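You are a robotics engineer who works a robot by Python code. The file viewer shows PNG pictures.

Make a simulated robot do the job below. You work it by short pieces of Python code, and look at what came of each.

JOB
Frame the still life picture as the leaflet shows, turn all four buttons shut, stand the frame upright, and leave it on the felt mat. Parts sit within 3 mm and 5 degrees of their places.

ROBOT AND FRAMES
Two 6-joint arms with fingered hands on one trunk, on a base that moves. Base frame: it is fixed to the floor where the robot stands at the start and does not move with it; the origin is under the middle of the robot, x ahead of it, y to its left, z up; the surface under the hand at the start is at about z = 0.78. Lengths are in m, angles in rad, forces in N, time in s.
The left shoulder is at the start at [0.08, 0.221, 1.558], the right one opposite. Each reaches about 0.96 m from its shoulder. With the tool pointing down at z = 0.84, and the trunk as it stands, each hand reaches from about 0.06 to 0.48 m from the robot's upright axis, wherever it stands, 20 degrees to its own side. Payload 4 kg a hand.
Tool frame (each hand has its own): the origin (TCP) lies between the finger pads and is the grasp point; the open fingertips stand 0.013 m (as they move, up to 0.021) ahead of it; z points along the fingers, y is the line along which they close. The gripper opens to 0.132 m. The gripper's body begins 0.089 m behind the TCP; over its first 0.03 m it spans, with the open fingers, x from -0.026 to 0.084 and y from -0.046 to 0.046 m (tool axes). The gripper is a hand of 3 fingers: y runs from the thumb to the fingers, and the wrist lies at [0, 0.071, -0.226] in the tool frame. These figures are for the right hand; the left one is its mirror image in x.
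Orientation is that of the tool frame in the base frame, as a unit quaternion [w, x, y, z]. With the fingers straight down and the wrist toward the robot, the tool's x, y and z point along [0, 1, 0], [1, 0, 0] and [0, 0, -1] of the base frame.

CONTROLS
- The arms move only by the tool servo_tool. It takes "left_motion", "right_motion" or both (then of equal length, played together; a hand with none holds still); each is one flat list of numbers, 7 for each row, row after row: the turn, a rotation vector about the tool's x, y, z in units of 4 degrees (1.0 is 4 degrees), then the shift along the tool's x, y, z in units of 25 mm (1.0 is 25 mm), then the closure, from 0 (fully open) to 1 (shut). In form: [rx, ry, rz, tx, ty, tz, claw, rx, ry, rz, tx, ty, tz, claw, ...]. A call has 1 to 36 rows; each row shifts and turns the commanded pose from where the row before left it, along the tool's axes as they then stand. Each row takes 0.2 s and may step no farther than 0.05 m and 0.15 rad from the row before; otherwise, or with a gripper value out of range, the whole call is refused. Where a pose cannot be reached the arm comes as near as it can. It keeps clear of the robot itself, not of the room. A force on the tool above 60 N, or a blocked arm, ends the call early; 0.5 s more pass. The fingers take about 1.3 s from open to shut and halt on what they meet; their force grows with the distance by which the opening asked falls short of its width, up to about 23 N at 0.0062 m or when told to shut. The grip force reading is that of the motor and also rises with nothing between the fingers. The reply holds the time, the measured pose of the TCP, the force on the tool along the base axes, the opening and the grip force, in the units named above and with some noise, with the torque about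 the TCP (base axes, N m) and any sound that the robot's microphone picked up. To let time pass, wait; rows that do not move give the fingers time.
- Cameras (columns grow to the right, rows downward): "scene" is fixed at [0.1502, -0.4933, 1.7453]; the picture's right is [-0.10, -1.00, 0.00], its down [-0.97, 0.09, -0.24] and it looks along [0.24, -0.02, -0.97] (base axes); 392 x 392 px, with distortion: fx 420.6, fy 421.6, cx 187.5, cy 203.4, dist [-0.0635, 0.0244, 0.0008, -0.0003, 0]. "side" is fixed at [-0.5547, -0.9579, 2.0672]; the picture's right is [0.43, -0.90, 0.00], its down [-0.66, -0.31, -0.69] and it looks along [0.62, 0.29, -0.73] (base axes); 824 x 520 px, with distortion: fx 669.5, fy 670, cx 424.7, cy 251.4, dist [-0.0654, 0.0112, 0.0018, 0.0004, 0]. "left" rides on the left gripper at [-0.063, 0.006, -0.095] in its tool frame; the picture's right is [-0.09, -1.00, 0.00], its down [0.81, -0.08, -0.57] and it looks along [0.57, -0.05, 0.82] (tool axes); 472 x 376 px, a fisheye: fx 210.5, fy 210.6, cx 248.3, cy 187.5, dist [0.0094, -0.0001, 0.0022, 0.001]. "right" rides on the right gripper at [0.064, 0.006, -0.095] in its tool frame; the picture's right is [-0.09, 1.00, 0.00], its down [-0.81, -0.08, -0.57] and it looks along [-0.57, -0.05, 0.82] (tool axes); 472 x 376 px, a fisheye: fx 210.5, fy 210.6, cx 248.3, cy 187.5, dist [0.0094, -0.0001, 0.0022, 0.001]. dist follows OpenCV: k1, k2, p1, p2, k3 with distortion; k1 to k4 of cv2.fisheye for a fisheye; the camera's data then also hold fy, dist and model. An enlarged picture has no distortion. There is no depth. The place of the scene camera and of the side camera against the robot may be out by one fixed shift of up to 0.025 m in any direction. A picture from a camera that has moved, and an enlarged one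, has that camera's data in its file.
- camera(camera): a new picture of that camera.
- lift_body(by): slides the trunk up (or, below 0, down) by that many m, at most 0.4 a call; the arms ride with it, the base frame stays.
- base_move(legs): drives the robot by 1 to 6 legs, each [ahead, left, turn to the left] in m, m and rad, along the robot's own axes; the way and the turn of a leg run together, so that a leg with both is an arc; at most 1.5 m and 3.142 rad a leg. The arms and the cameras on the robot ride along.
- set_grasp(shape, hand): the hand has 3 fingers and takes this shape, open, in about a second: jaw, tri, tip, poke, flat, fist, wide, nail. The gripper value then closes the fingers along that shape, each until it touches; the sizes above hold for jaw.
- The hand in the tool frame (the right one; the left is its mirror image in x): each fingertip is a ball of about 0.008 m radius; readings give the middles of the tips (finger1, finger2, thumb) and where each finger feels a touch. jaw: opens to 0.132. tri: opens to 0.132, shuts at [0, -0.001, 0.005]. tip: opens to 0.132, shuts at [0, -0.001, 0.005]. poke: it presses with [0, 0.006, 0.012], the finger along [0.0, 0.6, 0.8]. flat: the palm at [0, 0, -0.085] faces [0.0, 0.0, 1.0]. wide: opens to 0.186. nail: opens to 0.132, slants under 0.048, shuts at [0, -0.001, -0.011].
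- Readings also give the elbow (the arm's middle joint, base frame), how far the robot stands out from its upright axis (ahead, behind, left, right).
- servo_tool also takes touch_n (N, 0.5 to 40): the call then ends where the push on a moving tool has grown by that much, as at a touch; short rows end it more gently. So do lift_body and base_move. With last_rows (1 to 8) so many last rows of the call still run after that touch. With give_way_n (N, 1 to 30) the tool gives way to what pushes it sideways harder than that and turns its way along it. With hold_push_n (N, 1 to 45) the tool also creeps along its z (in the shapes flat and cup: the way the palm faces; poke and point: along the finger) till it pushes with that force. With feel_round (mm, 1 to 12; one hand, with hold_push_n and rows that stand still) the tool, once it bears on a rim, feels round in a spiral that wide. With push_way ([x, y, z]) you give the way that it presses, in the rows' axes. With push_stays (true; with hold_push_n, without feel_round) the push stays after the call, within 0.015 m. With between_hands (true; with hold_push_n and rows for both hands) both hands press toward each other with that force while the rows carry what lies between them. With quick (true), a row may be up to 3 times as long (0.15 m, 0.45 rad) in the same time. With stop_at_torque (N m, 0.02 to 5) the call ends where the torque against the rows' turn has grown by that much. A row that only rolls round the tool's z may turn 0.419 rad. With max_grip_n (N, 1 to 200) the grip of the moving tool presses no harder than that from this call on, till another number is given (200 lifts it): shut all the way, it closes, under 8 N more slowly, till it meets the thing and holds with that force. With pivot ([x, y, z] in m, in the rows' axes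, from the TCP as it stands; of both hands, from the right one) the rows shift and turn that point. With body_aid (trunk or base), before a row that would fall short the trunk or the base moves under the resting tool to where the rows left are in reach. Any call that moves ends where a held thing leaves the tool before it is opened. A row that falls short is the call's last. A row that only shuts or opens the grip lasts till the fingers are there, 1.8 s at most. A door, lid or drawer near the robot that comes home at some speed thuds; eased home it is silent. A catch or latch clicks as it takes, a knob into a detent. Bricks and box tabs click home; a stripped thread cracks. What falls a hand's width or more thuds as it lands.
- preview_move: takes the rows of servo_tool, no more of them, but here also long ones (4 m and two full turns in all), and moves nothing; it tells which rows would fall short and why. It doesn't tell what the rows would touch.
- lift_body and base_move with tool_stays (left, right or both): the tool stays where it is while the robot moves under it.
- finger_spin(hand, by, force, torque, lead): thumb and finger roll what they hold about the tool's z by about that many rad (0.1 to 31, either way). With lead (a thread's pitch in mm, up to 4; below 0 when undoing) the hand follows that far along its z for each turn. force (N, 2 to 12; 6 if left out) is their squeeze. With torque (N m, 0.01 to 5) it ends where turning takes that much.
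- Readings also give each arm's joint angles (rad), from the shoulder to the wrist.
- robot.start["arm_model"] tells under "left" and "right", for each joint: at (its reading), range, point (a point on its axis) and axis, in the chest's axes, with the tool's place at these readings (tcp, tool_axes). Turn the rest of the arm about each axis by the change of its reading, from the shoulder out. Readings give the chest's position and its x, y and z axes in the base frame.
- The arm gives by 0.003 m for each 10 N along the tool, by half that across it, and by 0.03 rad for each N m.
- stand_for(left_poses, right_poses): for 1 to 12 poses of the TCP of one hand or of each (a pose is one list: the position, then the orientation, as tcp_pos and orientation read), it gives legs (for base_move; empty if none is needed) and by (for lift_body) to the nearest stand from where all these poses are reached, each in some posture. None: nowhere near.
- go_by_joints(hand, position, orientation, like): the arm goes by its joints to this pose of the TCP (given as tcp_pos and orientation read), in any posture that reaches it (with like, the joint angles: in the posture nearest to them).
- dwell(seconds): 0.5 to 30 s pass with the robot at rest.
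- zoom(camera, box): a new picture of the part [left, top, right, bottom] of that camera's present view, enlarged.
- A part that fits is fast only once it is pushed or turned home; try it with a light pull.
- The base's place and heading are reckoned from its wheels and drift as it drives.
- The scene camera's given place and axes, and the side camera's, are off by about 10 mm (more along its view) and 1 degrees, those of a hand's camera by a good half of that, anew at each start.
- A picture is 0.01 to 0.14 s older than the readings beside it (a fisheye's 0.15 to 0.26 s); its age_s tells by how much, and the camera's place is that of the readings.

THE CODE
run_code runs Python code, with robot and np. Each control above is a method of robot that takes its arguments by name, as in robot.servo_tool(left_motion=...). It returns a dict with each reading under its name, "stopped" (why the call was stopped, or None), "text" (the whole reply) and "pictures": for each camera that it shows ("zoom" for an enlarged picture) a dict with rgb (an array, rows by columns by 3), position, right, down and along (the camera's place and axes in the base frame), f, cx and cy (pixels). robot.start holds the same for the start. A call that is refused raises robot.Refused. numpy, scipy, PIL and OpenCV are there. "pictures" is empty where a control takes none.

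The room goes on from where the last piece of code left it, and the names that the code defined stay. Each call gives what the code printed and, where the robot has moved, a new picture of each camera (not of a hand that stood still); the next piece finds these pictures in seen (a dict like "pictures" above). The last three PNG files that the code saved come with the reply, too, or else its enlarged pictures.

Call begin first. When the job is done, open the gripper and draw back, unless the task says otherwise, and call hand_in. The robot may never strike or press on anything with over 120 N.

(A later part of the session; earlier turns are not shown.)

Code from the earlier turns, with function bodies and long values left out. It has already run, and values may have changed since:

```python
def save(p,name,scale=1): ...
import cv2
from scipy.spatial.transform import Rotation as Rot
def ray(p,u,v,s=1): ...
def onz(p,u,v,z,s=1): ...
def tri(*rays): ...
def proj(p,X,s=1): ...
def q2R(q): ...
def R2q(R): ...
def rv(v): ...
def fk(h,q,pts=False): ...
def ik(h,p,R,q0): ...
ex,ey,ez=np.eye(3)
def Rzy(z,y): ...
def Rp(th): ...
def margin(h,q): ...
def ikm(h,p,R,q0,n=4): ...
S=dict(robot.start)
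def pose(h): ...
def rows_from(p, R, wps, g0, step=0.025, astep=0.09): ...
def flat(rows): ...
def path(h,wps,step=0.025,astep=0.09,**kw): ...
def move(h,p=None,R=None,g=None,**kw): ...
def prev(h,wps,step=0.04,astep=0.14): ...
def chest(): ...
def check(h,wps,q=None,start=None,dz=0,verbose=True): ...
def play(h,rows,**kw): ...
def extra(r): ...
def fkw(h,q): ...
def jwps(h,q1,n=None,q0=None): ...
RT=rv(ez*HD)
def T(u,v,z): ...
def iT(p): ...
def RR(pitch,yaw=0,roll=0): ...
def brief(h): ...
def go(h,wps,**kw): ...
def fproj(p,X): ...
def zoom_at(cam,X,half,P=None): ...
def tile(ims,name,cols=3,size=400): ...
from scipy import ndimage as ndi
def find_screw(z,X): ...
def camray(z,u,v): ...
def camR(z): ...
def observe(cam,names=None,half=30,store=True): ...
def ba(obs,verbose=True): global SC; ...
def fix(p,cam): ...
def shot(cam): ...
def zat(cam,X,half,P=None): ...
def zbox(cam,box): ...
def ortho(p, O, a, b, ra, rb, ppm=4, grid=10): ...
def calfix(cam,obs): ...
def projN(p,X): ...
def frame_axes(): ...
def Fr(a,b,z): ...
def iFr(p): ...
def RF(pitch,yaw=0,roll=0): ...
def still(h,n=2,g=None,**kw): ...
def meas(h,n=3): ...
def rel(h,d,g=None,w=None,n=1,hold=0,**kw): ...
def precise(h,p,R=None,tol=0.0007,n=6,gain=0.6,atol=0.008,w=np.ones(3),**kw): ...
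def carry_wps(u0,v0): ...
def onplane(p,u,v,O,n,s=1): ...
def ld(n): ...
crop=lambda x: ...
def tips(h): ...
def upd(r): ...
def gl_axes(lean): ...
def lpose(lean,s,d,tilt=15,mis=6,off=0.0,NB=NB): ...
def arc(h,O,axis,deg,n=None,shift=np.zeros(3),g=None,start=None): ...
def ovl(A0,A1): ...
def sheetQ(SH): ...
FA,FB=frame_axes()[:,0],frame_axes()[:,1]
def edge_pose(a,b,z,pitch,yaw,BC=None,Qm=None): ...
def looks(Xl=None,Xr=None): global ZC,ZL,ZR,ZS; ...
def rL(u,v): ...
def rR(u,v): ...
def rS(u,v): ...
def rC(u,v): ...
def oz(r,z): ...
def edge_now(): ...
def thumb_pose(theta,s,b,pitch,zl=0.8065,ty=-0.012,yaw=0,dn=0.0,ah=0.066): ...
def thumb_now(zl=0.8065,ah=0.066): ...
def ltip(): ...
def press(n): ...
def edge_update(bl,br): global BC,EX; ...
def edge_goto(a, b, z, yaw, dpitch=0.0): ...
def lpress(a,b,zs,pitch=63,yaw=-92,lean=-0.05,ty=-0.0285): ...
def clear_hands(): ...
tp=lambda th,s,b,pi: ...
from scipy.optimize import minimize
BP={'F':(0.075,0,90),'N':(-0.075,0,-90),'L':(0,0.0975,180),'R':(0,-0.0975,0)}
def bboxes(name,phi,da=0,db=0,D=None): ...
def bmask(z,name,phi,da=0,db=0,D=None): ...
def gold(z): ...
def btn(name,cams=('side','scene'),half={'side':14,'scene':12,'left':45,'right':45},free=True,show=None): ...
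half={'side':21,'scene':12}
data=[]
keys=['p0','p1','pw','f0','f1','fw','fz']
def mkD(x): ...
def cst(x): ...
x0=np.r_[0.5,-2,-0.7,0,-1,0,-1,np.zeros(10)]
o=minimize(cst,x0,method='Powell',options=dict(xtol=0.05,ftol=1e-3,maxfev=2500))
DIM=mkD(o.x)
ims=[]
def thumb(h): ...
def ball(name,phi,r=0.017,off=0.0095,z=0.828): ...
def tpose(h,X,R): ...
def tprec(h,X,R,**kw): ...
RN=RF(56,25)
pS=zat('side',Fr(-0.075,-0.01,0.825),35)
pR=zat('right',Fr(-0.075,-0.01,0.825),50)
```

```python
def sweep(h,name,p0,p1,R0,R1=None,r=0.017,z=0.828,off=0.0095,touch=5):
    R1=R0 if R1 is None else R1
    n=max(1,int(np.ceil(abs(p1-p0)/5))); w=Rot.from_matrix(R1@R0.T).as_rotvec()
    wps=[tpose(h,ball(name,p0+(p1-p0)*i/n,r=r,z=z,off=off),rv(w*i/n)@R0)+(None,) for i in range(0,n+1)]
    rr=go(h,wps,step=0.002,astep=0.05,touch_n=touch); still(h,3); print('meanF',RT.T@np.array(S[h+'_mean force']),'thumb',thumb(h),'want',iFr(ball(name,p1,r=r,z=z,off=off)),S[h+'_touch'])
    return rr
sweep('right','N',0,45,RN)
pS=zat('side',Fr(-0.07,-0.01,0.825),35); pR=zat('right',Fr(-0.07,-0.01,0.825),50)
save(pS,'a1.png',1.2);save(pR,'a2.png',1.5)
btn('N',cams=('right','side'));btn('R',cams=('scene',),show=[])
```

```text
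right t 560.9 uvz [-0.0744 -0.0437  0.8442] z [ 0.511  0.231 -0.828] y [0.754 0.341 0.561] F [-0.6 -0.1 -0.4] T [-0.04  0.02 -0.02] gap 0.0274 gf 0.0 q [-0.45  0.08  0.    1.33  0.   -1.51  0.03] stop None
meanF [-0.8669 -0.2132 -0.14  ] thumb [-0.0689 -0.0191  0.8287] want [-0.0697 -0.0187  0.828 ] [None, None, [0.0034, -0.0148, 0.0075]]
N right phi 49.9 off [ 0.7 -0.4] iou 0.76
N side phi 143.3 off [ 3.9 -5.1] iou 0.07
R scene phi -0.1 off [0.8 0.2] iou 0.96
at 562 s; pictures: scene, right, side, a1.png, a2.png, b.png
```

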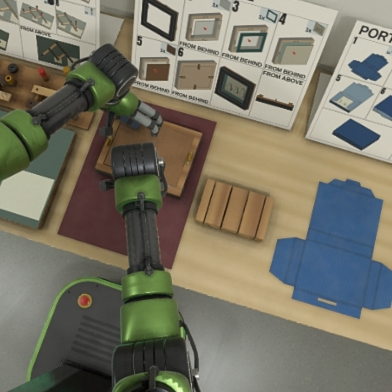

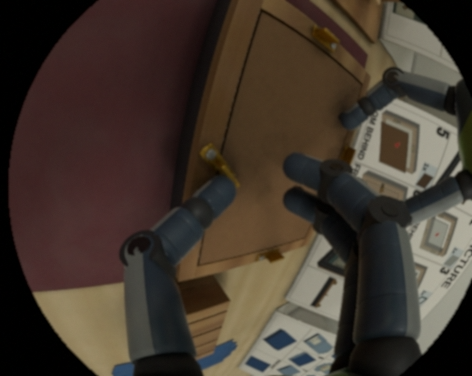

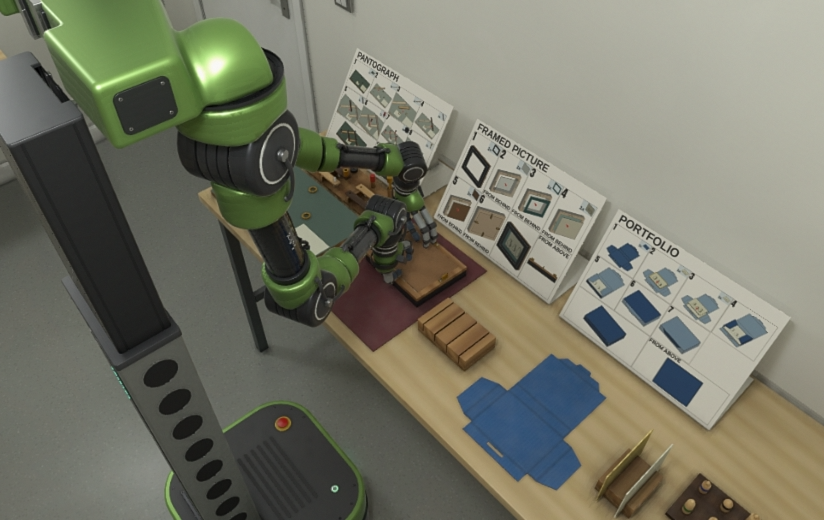

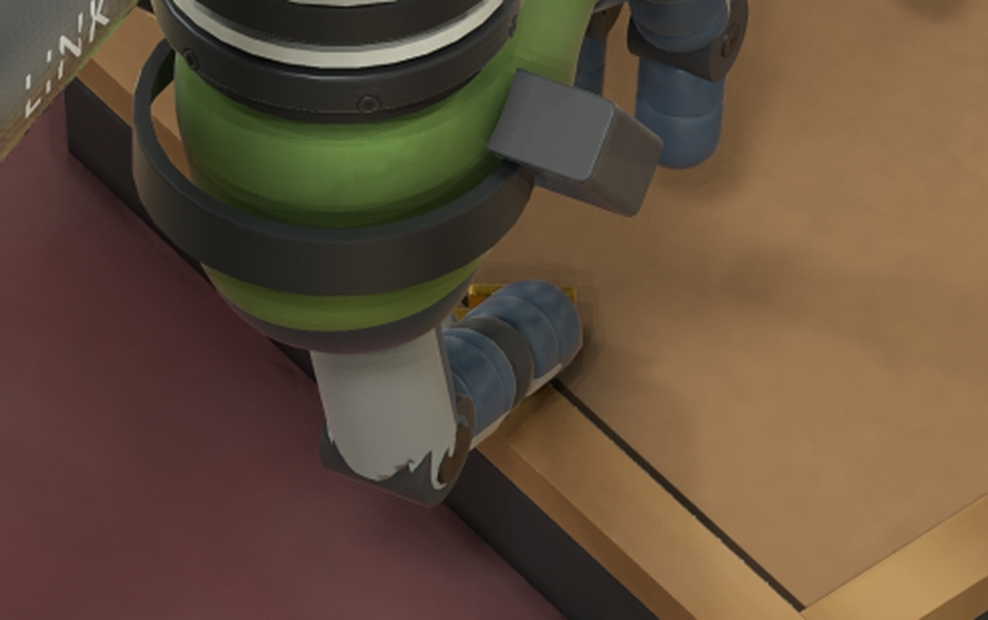

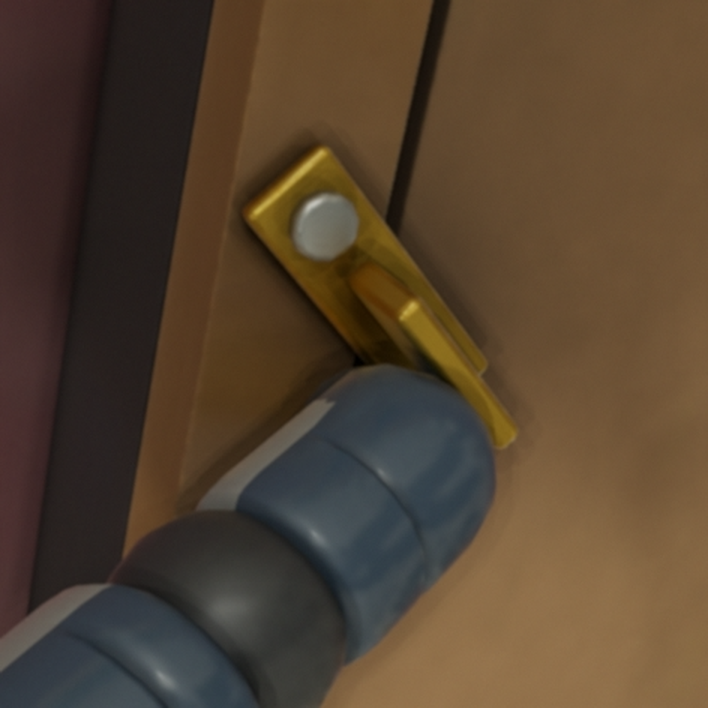

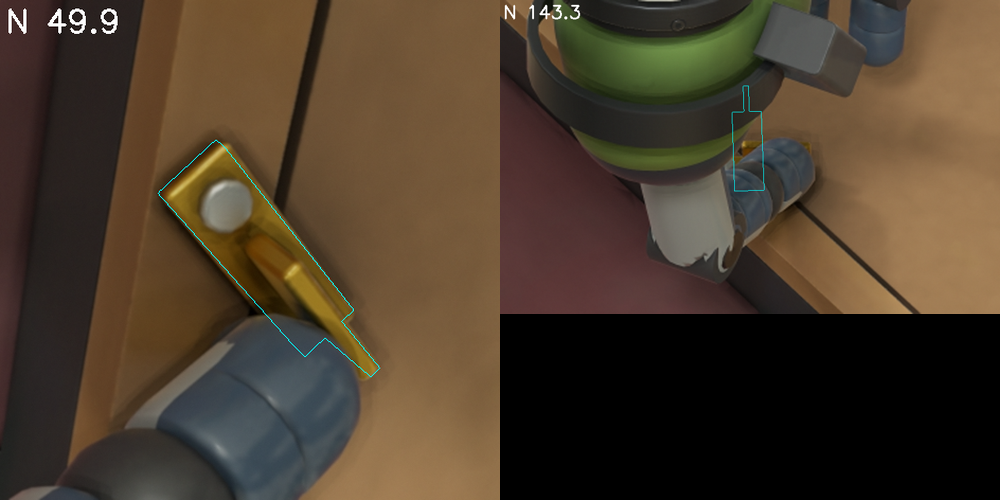

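```python
def btn(name,cams=('side','scene'),half={'side':21,'scene':12,'left':45,'right':45},show=None,rng=(-20,130)):
    a,b,y0=BP[name]; Z=[]
    t=np.radians(y0+60); C=Fr(a+0.008*np.cos(t),b+0.008*np.sin(t),0.822); res=[]
    for c in cams:
        z=zat(c,C,half[c])
        if z is None: continue
        G=gold(z); im=cv2.GaussianBlur(z['rgb'].astype(np.float32),(0,0),1.0)
        occ=(im[...,2]>0.85*im[...,0])|(im[...,1]>1.05*im[...,0]); occ=ndi.binary_dilation(occ&(G<0.5),iterations=3); Wv=(~occ).astype(np.float32)
        def cost(x):
            m=bmask(z,name,x[0]*10,x[1]*1e-3,x[2]*1e-3); return 1-(Wv*m*G).sum()/max(1,(Wv*(m+G-m*G)).sum())
        ph=min(range(rng[0],rng[1],5),key=lambda p_:cost([p_/10,0,0]))
        o=minimize(cost,[ph/10,0,0],method='Nelder-Mead',options=dict(initial_simplex=np.array([ph/10,0,0])+np.vstack([np.zeros(3),np.eye(3)*0.7]),xatol=0.01,fatol=1e-4))
        x=o.x; print(name,c,'phi',round(x[0]*10,1),'off',x[1:].round(1),'iou',round(1-o.fun,2)); res.append((x[0]*10,x[1],x[2],1-o.fun))
        im=z['rgb'].astype(np.uint8).copy(); m=bmask(z,name,x[0]*10,x[1]*1e-3,x[2]*1e-3)>0.5
        im[m^ndi.binary_erosion(m)]=(0,255,255); cv2.putText(im,f'{name} {x[0]*10:.1f}',(5,30),0,1,(255,255,255),2)
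        (show if show is not None else Z).append(im)
    if show is None: tile(Z,'b.png',cols=len(Z),size=600)
    return res
btn('N',cams=('right',),show=[])
sweep('right','N',45,82,RN,RF(56,38))
btn('N',cams=('right','side'))
```

```text
N right phi 49.4 off [ 0.7 -0.4] iou 0.85
right t 564.4 uvz [-0.0641 -0.0327  0.8434] z [ 0.439  0.331 -0.835] y [0.666 0.505 0.55 ] F [-0.2  0.4 -1.5] T [ 0.03 -0.02  0.01] gap 0.026 gf 0.1 q [-0.43  0.12  0.    1.27 -0.03 -1.5  -0.21] stop None
meanF [ 0.2256 -0.4689 -2.08  ] thumb [-0.0581 -0.0113  0.8275] want [-0.0595 -0.0118  0.828 ] [None, None, [0.0051, -0.0242, 0.0127]]
N right phi 82.5 off [0.6 0.8] iou 0.9
N side phi -20.0 off [0. 0.] iou 0.0
at 565 s; pictures: scene, right, side, b.png
```

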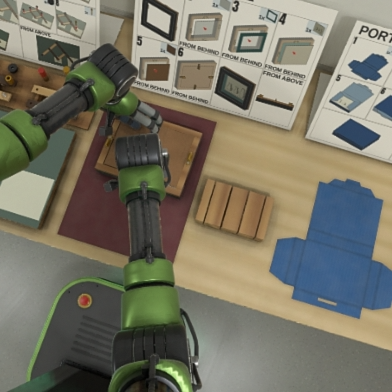

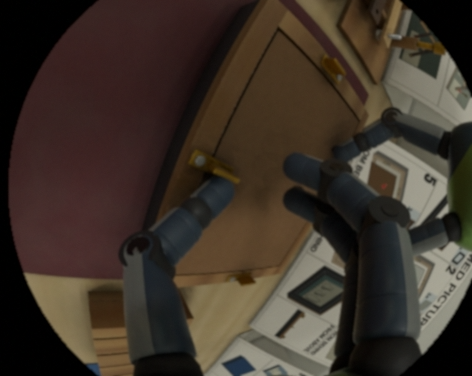

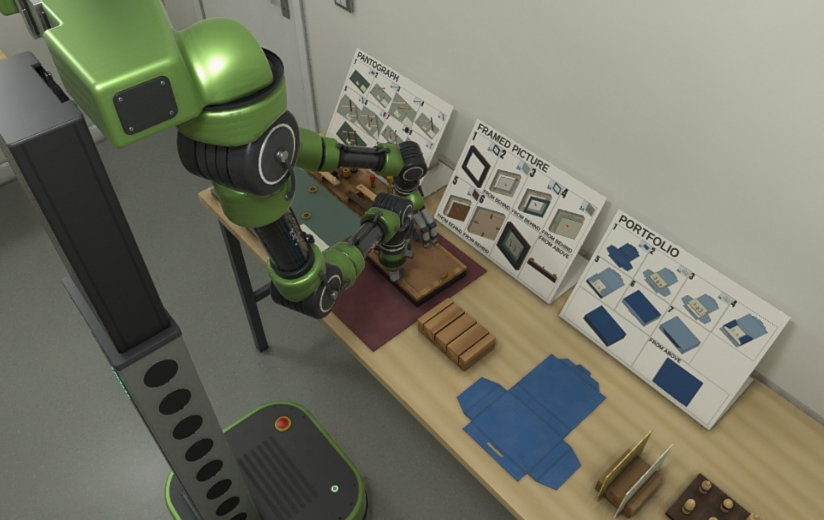

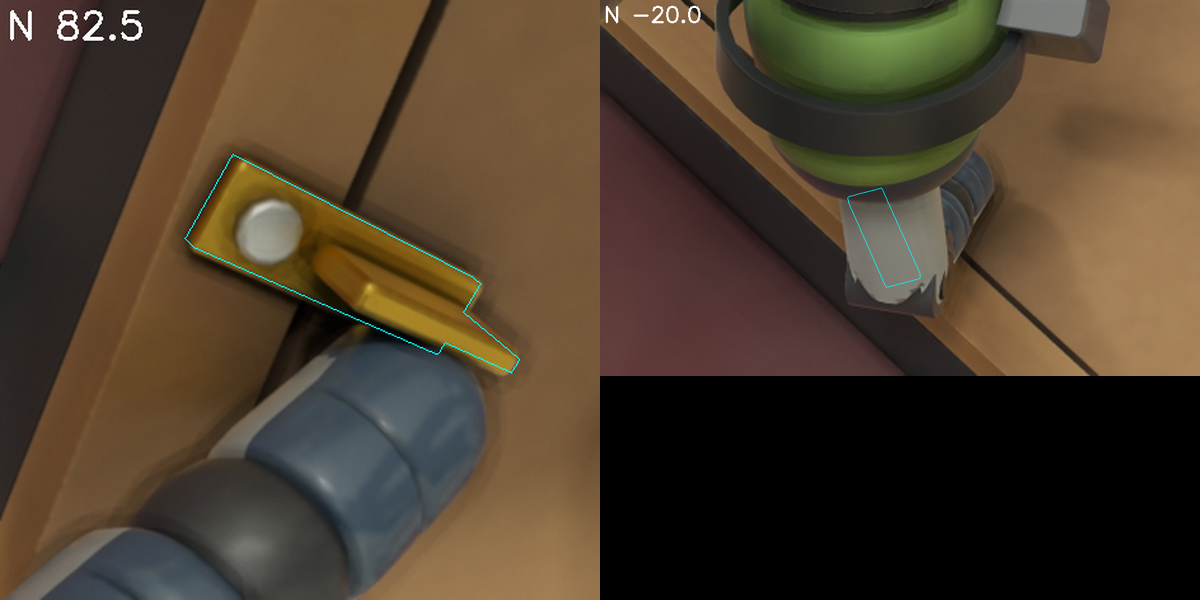

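```python
def nudge(h,name,phi,d,dz=0.0,touch=4):
    a,b,y0=BP[name]; t=np.radians(y0+phi); n=-np.sin(t)*FA+np.cos(t)*FB
    rel(h,n*d+ez*dz,n=max(2,int(abs(d)/0.0007)),hold=3,touch_n=touch); print('meanF',(RT.T@np.array(S.get(h+'_mean force',[0,0,0]))).round(2),'thumb',thumb(h),S[h+'_touch'])
nudge('right','N',86,0.002,0.0007)
btn('N',cams=('right',))
```

```text
meanF [ 0.78 -1.24 -4.25] thumb [-0.0589 -0.0101  0.8268] [None, None, [0.0046, -0.0253, 0.0139]]
N right phi 89.7 off [1.4 1.6] iou 0.93
at 566 s; pictures: scene, side, b.png
```

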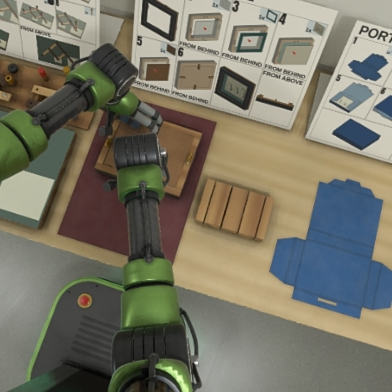

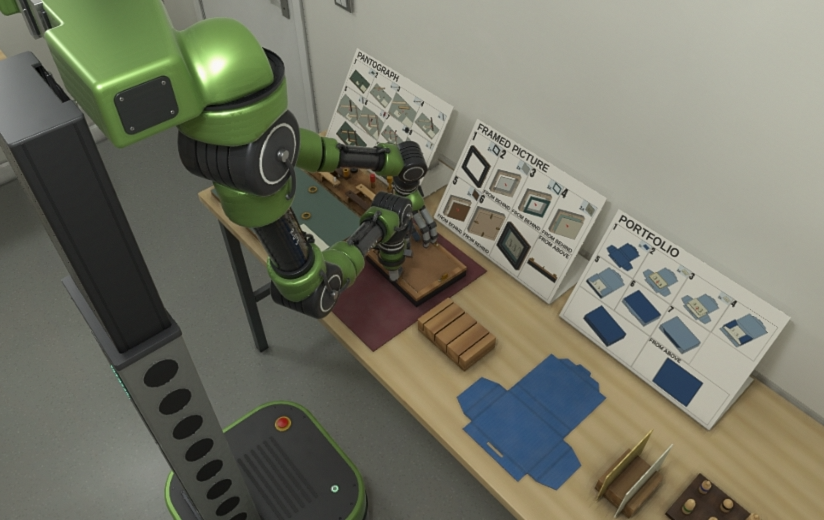

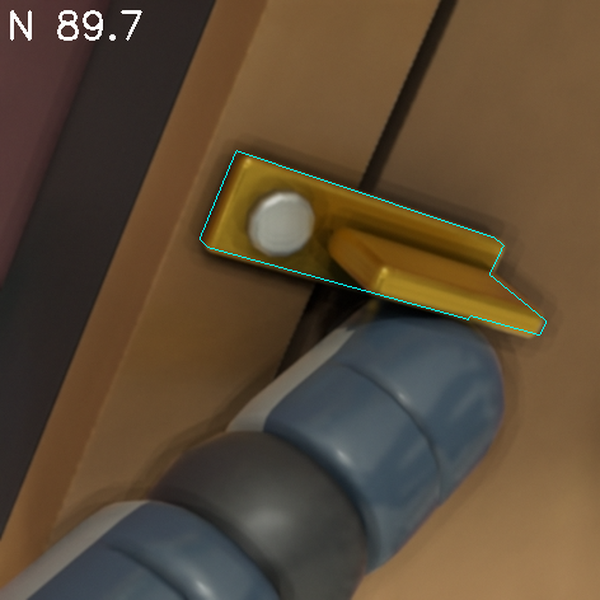

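```python
rel('right',-FB*0.005-FA*0.002,n=5,hold=2); print(S.get('right_mean force'),S['right_touch'])
rel('right',ez*0.025-FB*0.003,n=4)
for yw,pi in [(110,70),(120,70),(135,70),(135,62)]:
    print(yw,pi); check('right',[tpose('right',Fr(-0.04,-0.07,0.87),RF(62,70))+(None,),tpose('right',ball('R',0,off=0.016,z=0.85),RF(pi,yw))+(None,),tpose('right',ball('R',90),RF(pi,yw))+(None,)])
btn('N',cams=('right',))
```

```text
Traceback (most recent call last):
  File "code126", line 1, in <module>
    rel('right',-FB*0.005-FA*0.002,n=5,hold=2); print(S.get('right_mean force'),S['right_touch'])
                                                                                ~^^^^^^^^^^^^^^^
KeyError: 'right_touch'
at 568 s; pictures: scene, right, side
```

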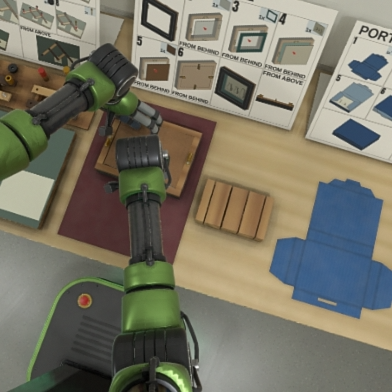

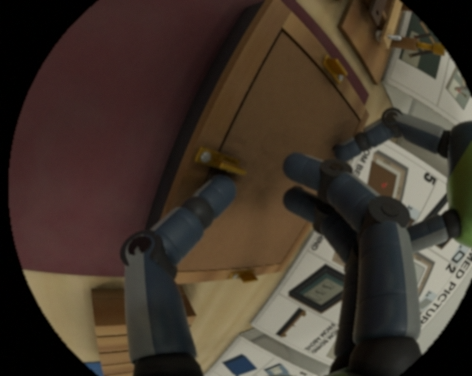

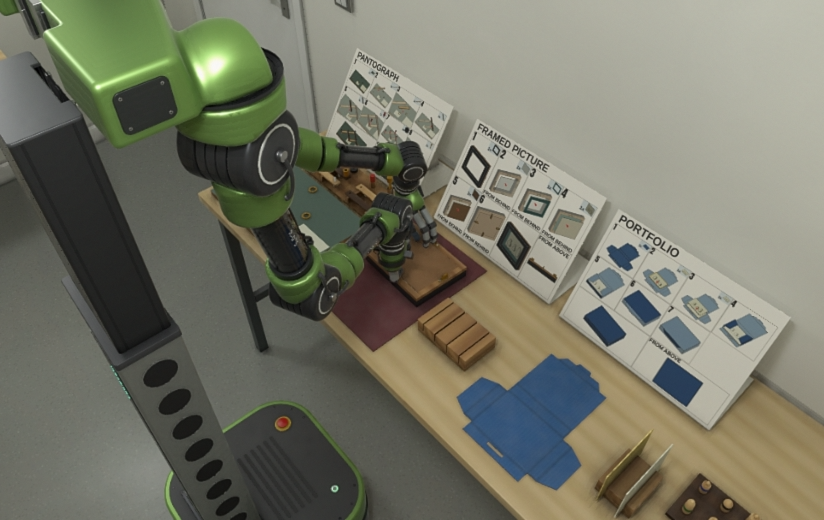

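```python
def sweep(h,name,p0,p1,R0,R1=None,r=0.017,z=0.8303,off=0.0093,touch=5):
    R1=R0 if R1 is None else R1
    n=max(1,int(np.ceil(abs(p1-p0)/5))); w=Rot.from_matrix(R1@R0.T).as_rotvec()
    wps=[tpose(h,ball(name,p0+(p1-p0)*i/n,r=r,z=z,off=off),rv(w*i/n)@R0)+(None,) for i in range(0,n+1)]
    rr=go(h,wps,step=0.002,astep=0.05,touch_n=touch); still(h,3); print('meanF',(RT.T@np.array(S[h+'_mean force'])).round(2),'thumb',thumb(h),'want',iFr(ball(name,p1,r=r,z=z,off=off)),S.get(h+'_touch'))
    return rr
def nudge(h,name,phi,d,dz=0.0,touch=4):
    a,b,y0=BP[name]; t=np.radians(y0+phi); n=-np.sin(t)*FA+np.cos(t)*FB
    rel(h,n*d+ez*dz,n=max(2,int(abs(d)/0.0007)),hold=3,touch_n=touch); print('meanF',(RT.T@np.array(S.get(h+'_mean force',[0,0,0]))).round(2),'thumb',thumb(h),S.get(h+'_touch'))
print(S.get('right_mean force'))
btn('N',cams=('right',))
rel('right',ez*0.025-FB*0.003,n=4)
for yw,pi in [(110,70),(120,70),(135,70),(135,62)]:
    print(yw,pi); check('right',[tpose('right',Fr(-0.04,-0.07,0.87),RF(62,70))+(None,),tpose('right',ball('R',0,off=0.016,z=0.85),RF(pi,yw))+(None,),tpose('right',ball('R',90),RF(pi,yw))+(None,)])
```

```text
[-0.31, 0.01, -0.2]
N right phi 90.5 off [1.2 0.7] iou 0.93
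110 70
  chk right [ 0.444 -0.486  0.884] [-0.26  0.18  0.    1.32 -0.17 -1.63 -0.94] err 0.0 margin 0.37 jump 0.19
  chk right [ 0.467 -0.542  0.861] [-0.21  0.39  0.    0.98 -0.36 -1.34 -1.62] err 0.0 margin 0.42 jump 0.15
  chk right [ 0.474 -0.509  0.839] [-0.28  0.42  0.    0.85 -0.36 -1.28 -1.52] err 0.0 margin 0.7 jump 0.07
120 70
  chk right [ 0.444 -0.486  0.884] [-0.26  0.18  0.    1.32 -0.17 -1.63 -0.94] err 0.0 margin 0.37 jump 0.19
  chk right [ 0.464 -0.542  0.861] [-0.21  0.38  0.    0.99 -0.35 -1.28 -1.78] err 0.0 margin 0.42 jump 0.15
  chk right [ 0.471 -0.509  0.839] [-0.28  0.42  0.    0.86 -0.36 -1.22 -1.69] err 0.0 margin 0.76 jump 0.07
135 70
  chk right [ 0.444 -0.486  0.884] [-0.26  0.18  0.    1.32 -0.17 -1.63 -0.94] err 0.0 margin 0.37 jump 0.19
  chk right [ 0.459 -0.543  0.861] [-0.21  0.37  0.    1.   -0.31 -1.2  -2.04] err 0.0 margin 0.42 jump 0.15
  chk right [ 0.466 -0.51   0.839] [-0.27  0.41  0.    0.87 -0.34 -1.14 -1.95] err 0.0 margin 0.84 jump 0.07
135 62
  chk right [ 0.444 -0.486  0.884] [-0.26  0.18  0.    1.32 -0.17 -1.63 -0.94] err 0.0 margin 0.37 jump 0.19
  chk right [ 0.46  -0.545  0.864] [-0.15  0.45  0.    0.87 -0.18 -1.21 -2.14] err 0.0 margin 0.42 jump 0.16
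  chk right [ 0.467 -0.512  0.842] [-0.22  0.49  0.    0.74 -0.2  -1.13 -2.05] err 0.0 margin 0.71 jump 0.07
at 569 s; pictures: scene, right, side, b.png
```

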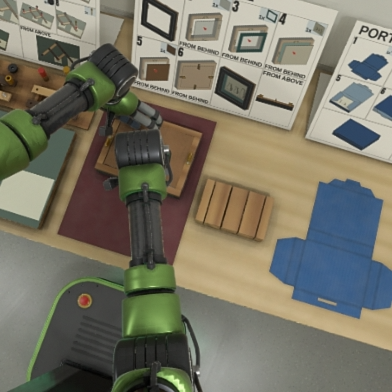

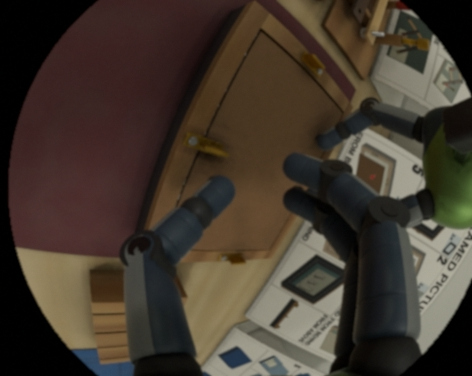

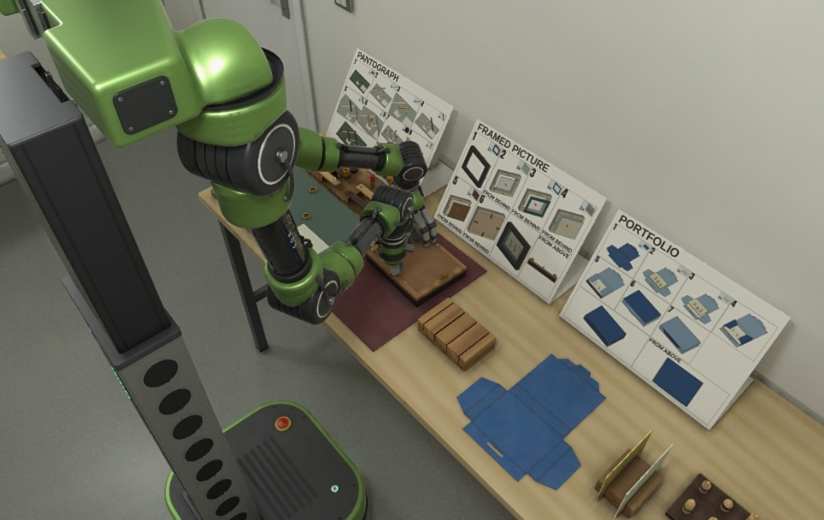

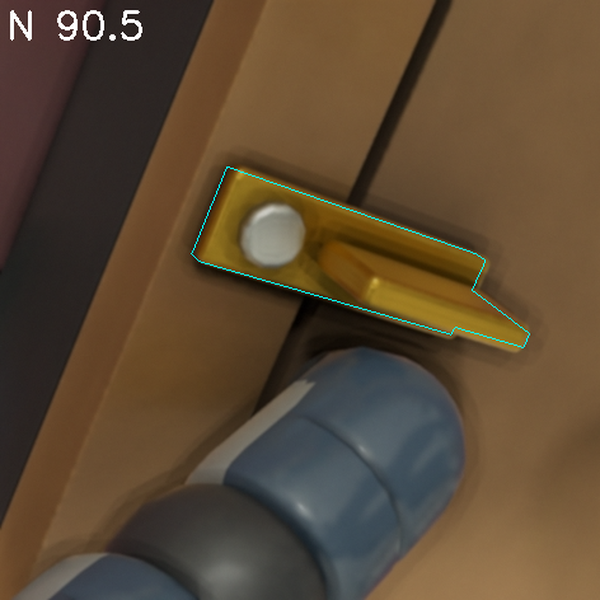

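```python
rel('left',ez*0.008,n=2); rel('left',FB*0.025-FA*0.004,n=3); rel('left',-ez*0.012,n=8,touch_n=1.5); press(5)
RRb=RF(66,115)
go('right',[tpose('right',Fr(-0.04,-0.075,0.865),RF(62,70))+(None,),tpose('right',ball('R',0,off=0.017,z=0.85),RRb)+(None,)],step=0.012,astep=0.08)
go('right',[tpose('right',ball('R',0,off=0.016,z=0.833),RRb)+(None,)],step=0.005,touch_n=2)
tprec('right',ball('R',0,off=0.0145,z=0.8303),RRb,n=3)
pR=zat('right',Fr(0.01,-0.095,0.825),50);save(pR,'a2.png',1.5)
btn('N',cams=('scene','side'))
```

```text
NOTE ["stopped in row 7 (left hand): the force on the tool changed by as much as was asked; the commanded pose now lies on the row's line, as far along as the tool got"]
STOPPED stopped in row 7 (left hand): the force on the tool changed by as much as was asked; the commanded pose now lies on the row's line, as far along as the tool got
press [-0.76, 0.8, 3.87]
left thumb [0.04   0.0726 0.8272] surface 0.8192
right t 578.7 uvz [-0.0093 -0.1309  0.8639] z [-0.166  0.365 -0.916] y [-0.377  0.835  0.401] F [ 0.5 -0.2 -0.4] T [ 0.02 -0.02  0.02] gap 0.0258 gf 0.1 q [-0.18  0.38  0.    1.01 -0.28 -1.32 -1.75] stop None
right t 579.9 uvz [-0.01   -0.13    0.8471] z [-0.17   0.374 -0.912] y [-0.373  0.832  0.411] F [-0.1  0.1 -0.1] T [ 0.03 -0.01  0.03] gap 0.0258 gf 0.0 q [-0.18  0.4   0.    0.92 -0.28 -1.26 -1.74] stop None
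right t 584.2 uvz [-0.0098 -0.1289  0.8426] z [-0.168  0.367 -0.915] y [-0.374  0.835  0.403] F [0.2 0.8 0.3] T [ 0.   -0.03  0.01] gap 0.0258 gf 0.0 q [-0.18  0.41  0.    0.89 -0.29 -1.24 -1.72] stop None
thumb [ 0.0176 -0.1127  0.8299] want [ 0.017  -0.112   0.8303]
N scene phi 89.5 off [1.4 1.4] iou 0.97
N side phi 90.9 off [0.4 1. ] iou 0.95
at 584 s; pictures: scene, right, left, side, a2.png, b.png
```

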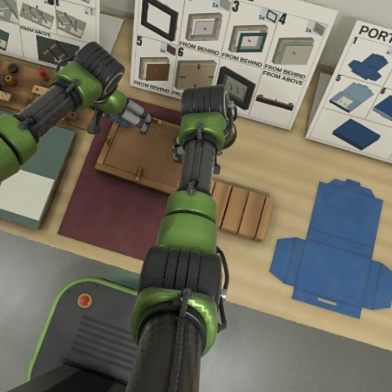

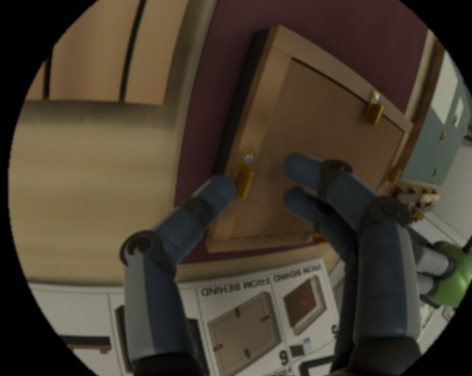

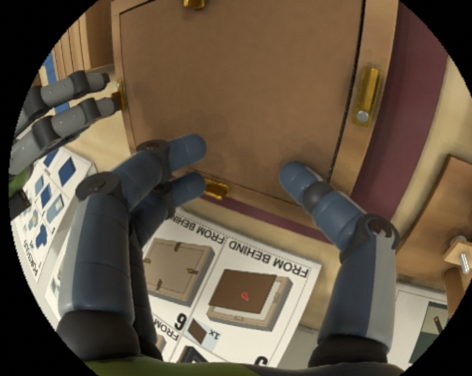

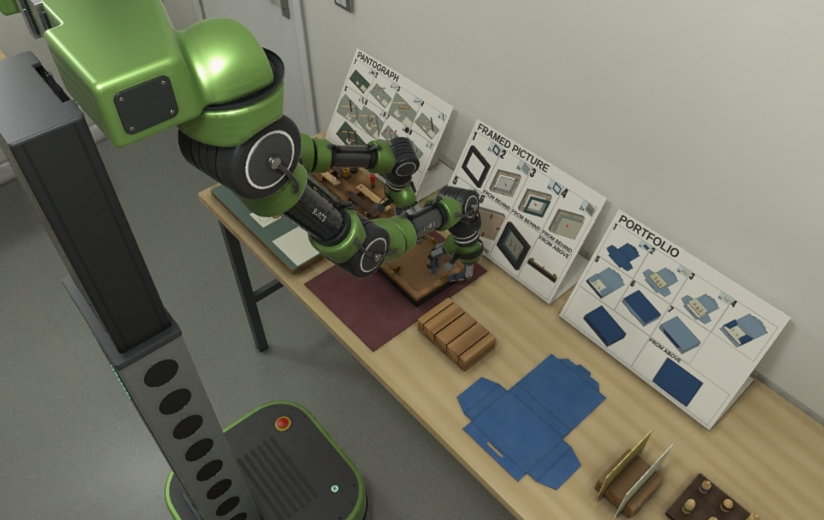

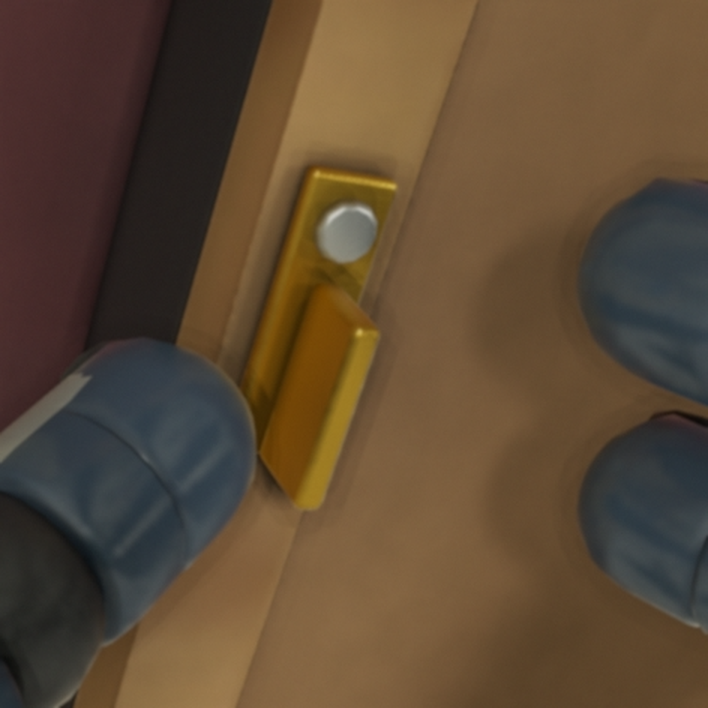

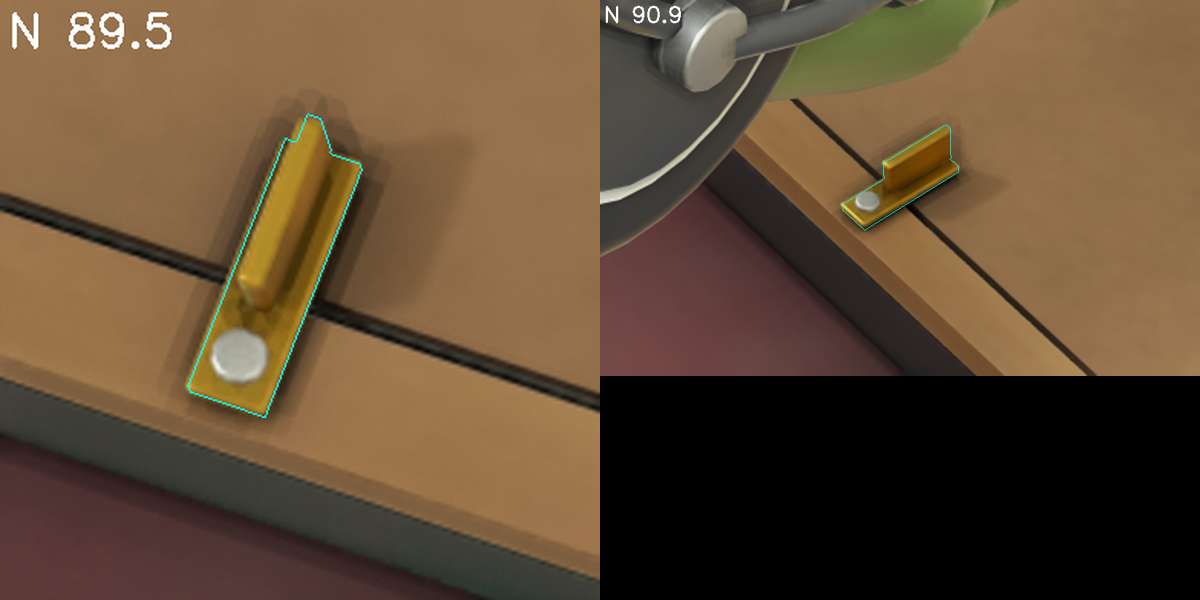

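```python
btn('R',cams=('right',),show=[])
sweep('right','R',0,80,RRb,RF(66,130))
btn('R',cams=('right','side'))
```

```text
R right phi 0.3 off [0.2 0.1] iou 0.94
right t 588.5 uvz [-0.0185 -0.1024  0.8428] z [-0.251  0.315 -0.915] y [-0.578  0.71   0.402] F [ 1.3  0.  -0.3] T [ 0.01  0.   -0.02] gap 0.028 gf 0.0 q [-0.24  0.42  0.    0.88 -0.28 -1.18 -1.92] stop None
meanF [ 0.88 -0.05  0.22] thumb [ 0.0126 -0.0835  0.8301] want [ 0.0121 -0.0824  0.8303] [None, None, [0.0049, -0.0164, 0.0078]]
R right phi 75.1 off [-1.2  1. ] iou 0.92
R side phi 75.3 off [0.3 1.2] iou 0.96
at 589 s; pictures: scene, right, side, b.png
```

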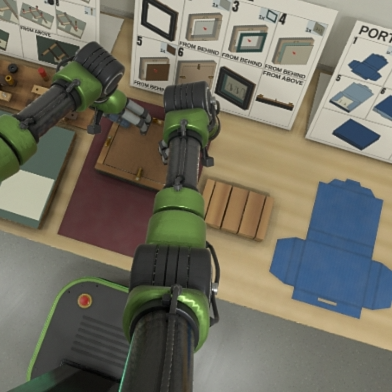

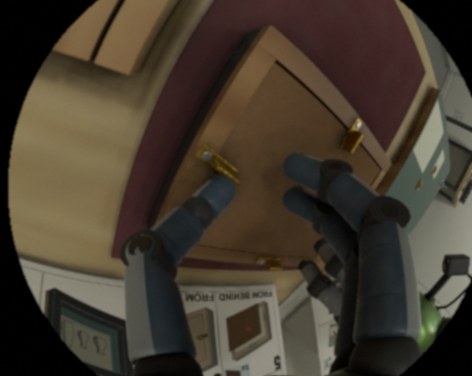

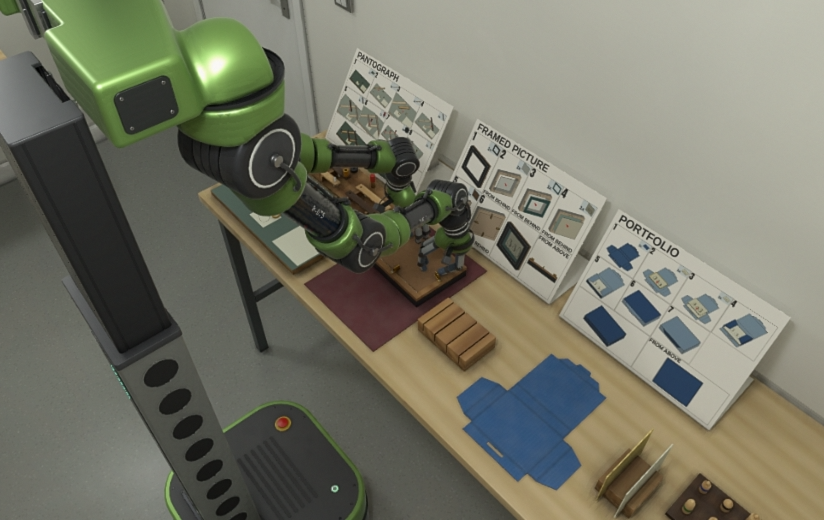

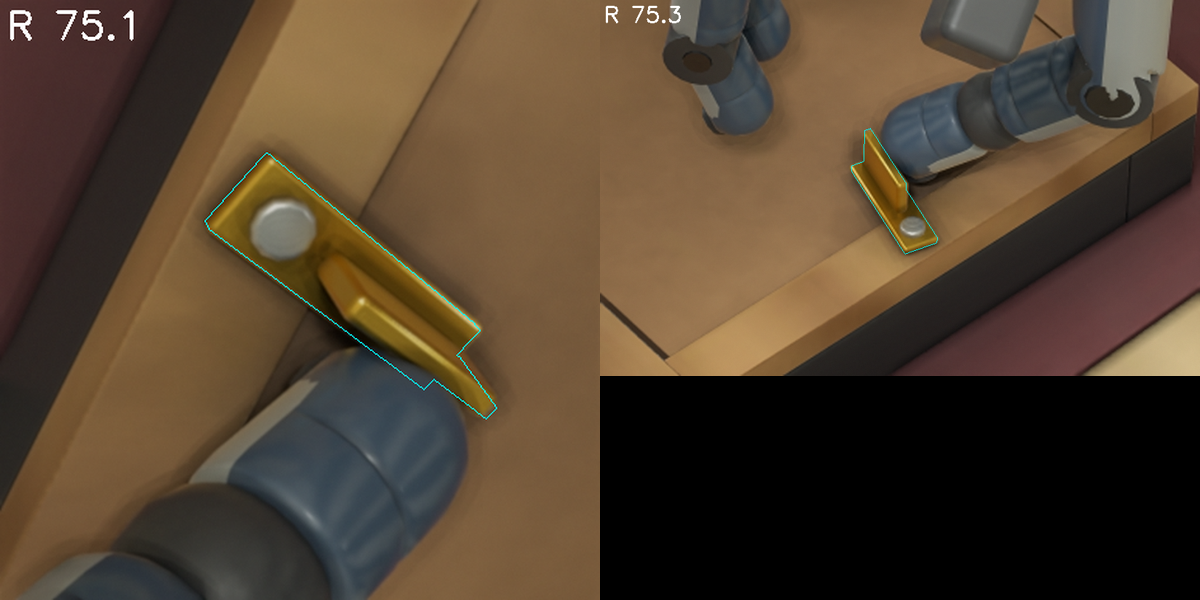

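```python
def finish(h,name,cams,goal=89.0,maxn=5):
    for i in range(maxn):
        res=[x for x in btn(name,cams=cams,rng=(50,125)) if x[3]>0.8]
        if not res: print('no reading'); return
        ph=np.mean([x[0] for x in res])
        if ph>=goal: return ph
        d=float(np.clip(np.radians(90.3-ph)*0.0155*0.85,0.0008,0.003))
        nudge(h,name,ph+4,d)
    return btn(name,cams=cams,rng=(50,125))
finish('right','R',('right','side'))
```

```text
R right phi 75.3 off [-1.2  0.9] iou 0.91
R side phi 75.3 off [0.3 1.2] iou 0.96
meanF [ 0.92 -0.2  -0.05] thumb [ 0.0107 -0.0837  0.8299] [None, None, [0.005, -0.0183, 0.0085]]
R right phi 83.6 off [0.6 0.5] iou 0.95
R side phi 83.4 off [0.2 1.2] iou 0.97
meanF [0.92 0.09 0.06] thumb [ 0.0099 -0.0836  0.8318] [None, None, [0.0059, -0.0174, 0.0086]]
R right phi 90.1 off [-0.1  0.9] iou 0.95
R side phi 89.8 off [0.2 1.2] iou 0.94
at 593 s; pictures: scene, right, side, b.png
```

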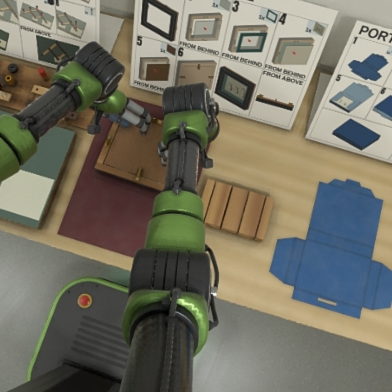

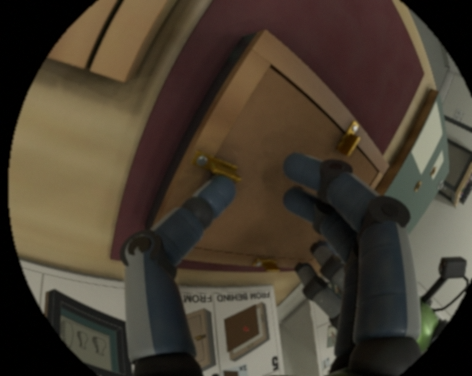

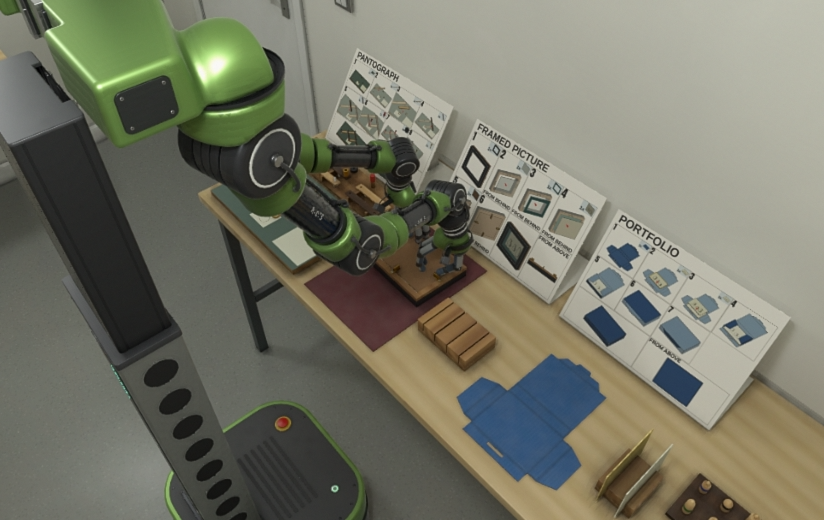

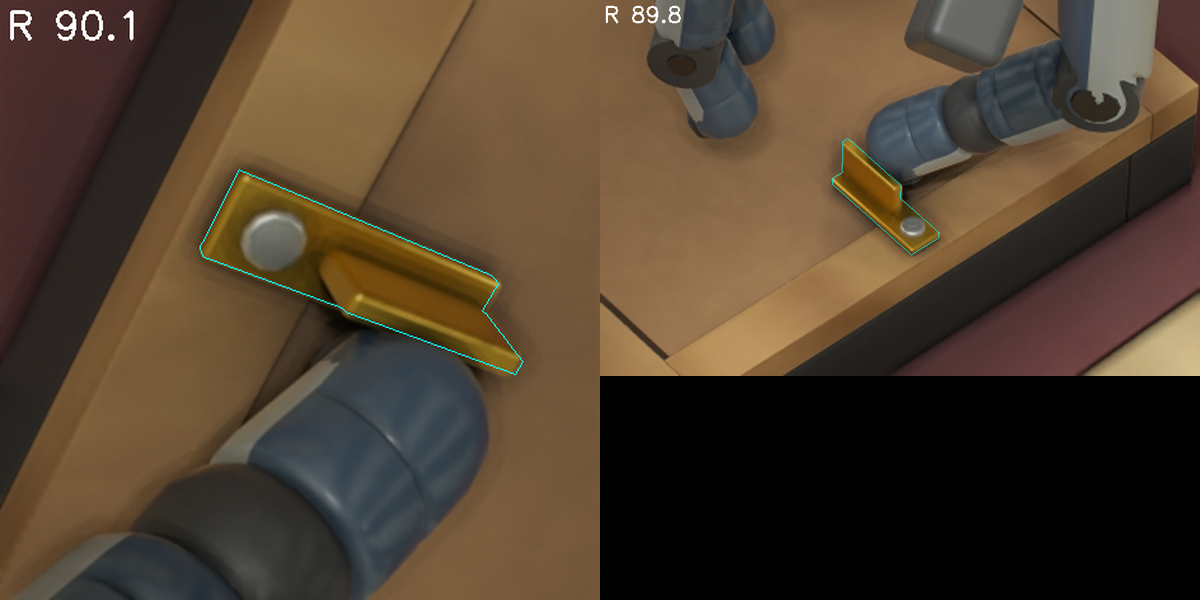

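```python
rel('right',FA*0.005,n=4); rel('right',ez*0.025,n=3)
Rh=RF(66,100)
go('right',[tpose('right',Fr(-0.025,-0.055,0.855),Rh)+(None,),tpose('right',Fr(-0.03,-0.055,0.835),Rh)+(None,)],step=0.01)
rel('right',-ez*0.014,n=9,touch_n=1.5)
def pressh(h,n):
    p,R=pose(h);r=still(h,5,hold_push_n=n,push_stays=True,push_way=[float(x) for x in R.T@(-ez)]);print('press',S.get(h+'_mean force'),thumb(h));return r
pressh('right',5)
rel('left',ez*0.025,n=3,g=0.8); still('left',1); tips('left')
for nm,y0,y1,pi in [('L',-65,-50,66),('F',-155,-140,72)]:
    check('left',[tpose('left',ball(nm,0,off=0.017,z=0.85),RF(pi,y0))+(None,),tpose('left',ball(nm,0),RF(pi,y0))+(None,),tpose('left',ball(nm,90),RF(pi,y1))+(None,)])
pS=zat('side',T(0.17,-0.1,0.9),110); pC=zat('scene',T(0.17,-0.1,0.9),110); save(pS,'a1.png',1.2); save(pC,'a2.png',2.5)
```

```text
right t 597.1 uvz [-0.0527 -0.0684  0.8498] z [-0.064  0.407 -0.911] y [-0.143  0.9    0.412] F [0.8 0.2 0.5] T [-0.01 -0.01  0.02] gap 0.0255 gf 0.1 q [-0.32  0.28  0.    1.11 -0.27 -1.44 -1.36] stop None
NOTE ["stopped in row 9 (right hand): the force on the tool changed by as much as was asked; the commanded pose now lies on the row's line, as far along as the tool got"]
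STOPPED stopped in row 9 (right hand): the force on the tool changed by as much as was asked; the commanded pose now lies on the row's line, as far along as the tool got
press [-0.13, -0.99, 3.5] [-0.0291 -0.055   0.8261]
   gap 0.0259 gf 0.0 tips [[-0.012, 0.0208, 0.0061], [0.0113, 0.0213, 0.0055], [-0.0003, -0.0216, 0.0039]] touch None t 602.1
  chk left [ 0.529 -0.357  0.862] [-0.23  0.28  0.    1.14 -0.22 -1.59 -0.9 ] err 0.0 margin 0.42 jump 0.09
  chk left [ 0.526 -0.364  0.84 ] [-0.25  0.31  0.    1.03 -0.22 -1.52 -0.87] err 0.0 margin 0.49 jump 0.11
  chk left [ 0.526 -0.39   0.84 ] [-0.3   0.35  0.    0.97 -0.15 -1.55 -0.57] err 0.0 margin 0.45 jump 0.15
  chk left [ 0.568 -0.473  0.86 ] [-0.38  0.83  0.    0.21 -0.4  -0.78 -2.09] err 0.0185 margin 0.18 jump 0.22
  chk left [ 0.561 -0.47   0.838] [-0.39  0.8   0.    0.21 -0.41 -0.74 -2.06] err 0.0252 margin 0.18 jump 0.04
  chk left [ 0.535 -0.471  0.838] [-0.42  0.79  0.    0.21 -0.46 -0.85 -1.76] err 0.0191 margin 0.18 jump 0.16
at 602 s; pictures: scene, right, left, side, a1.png, a2.png
```

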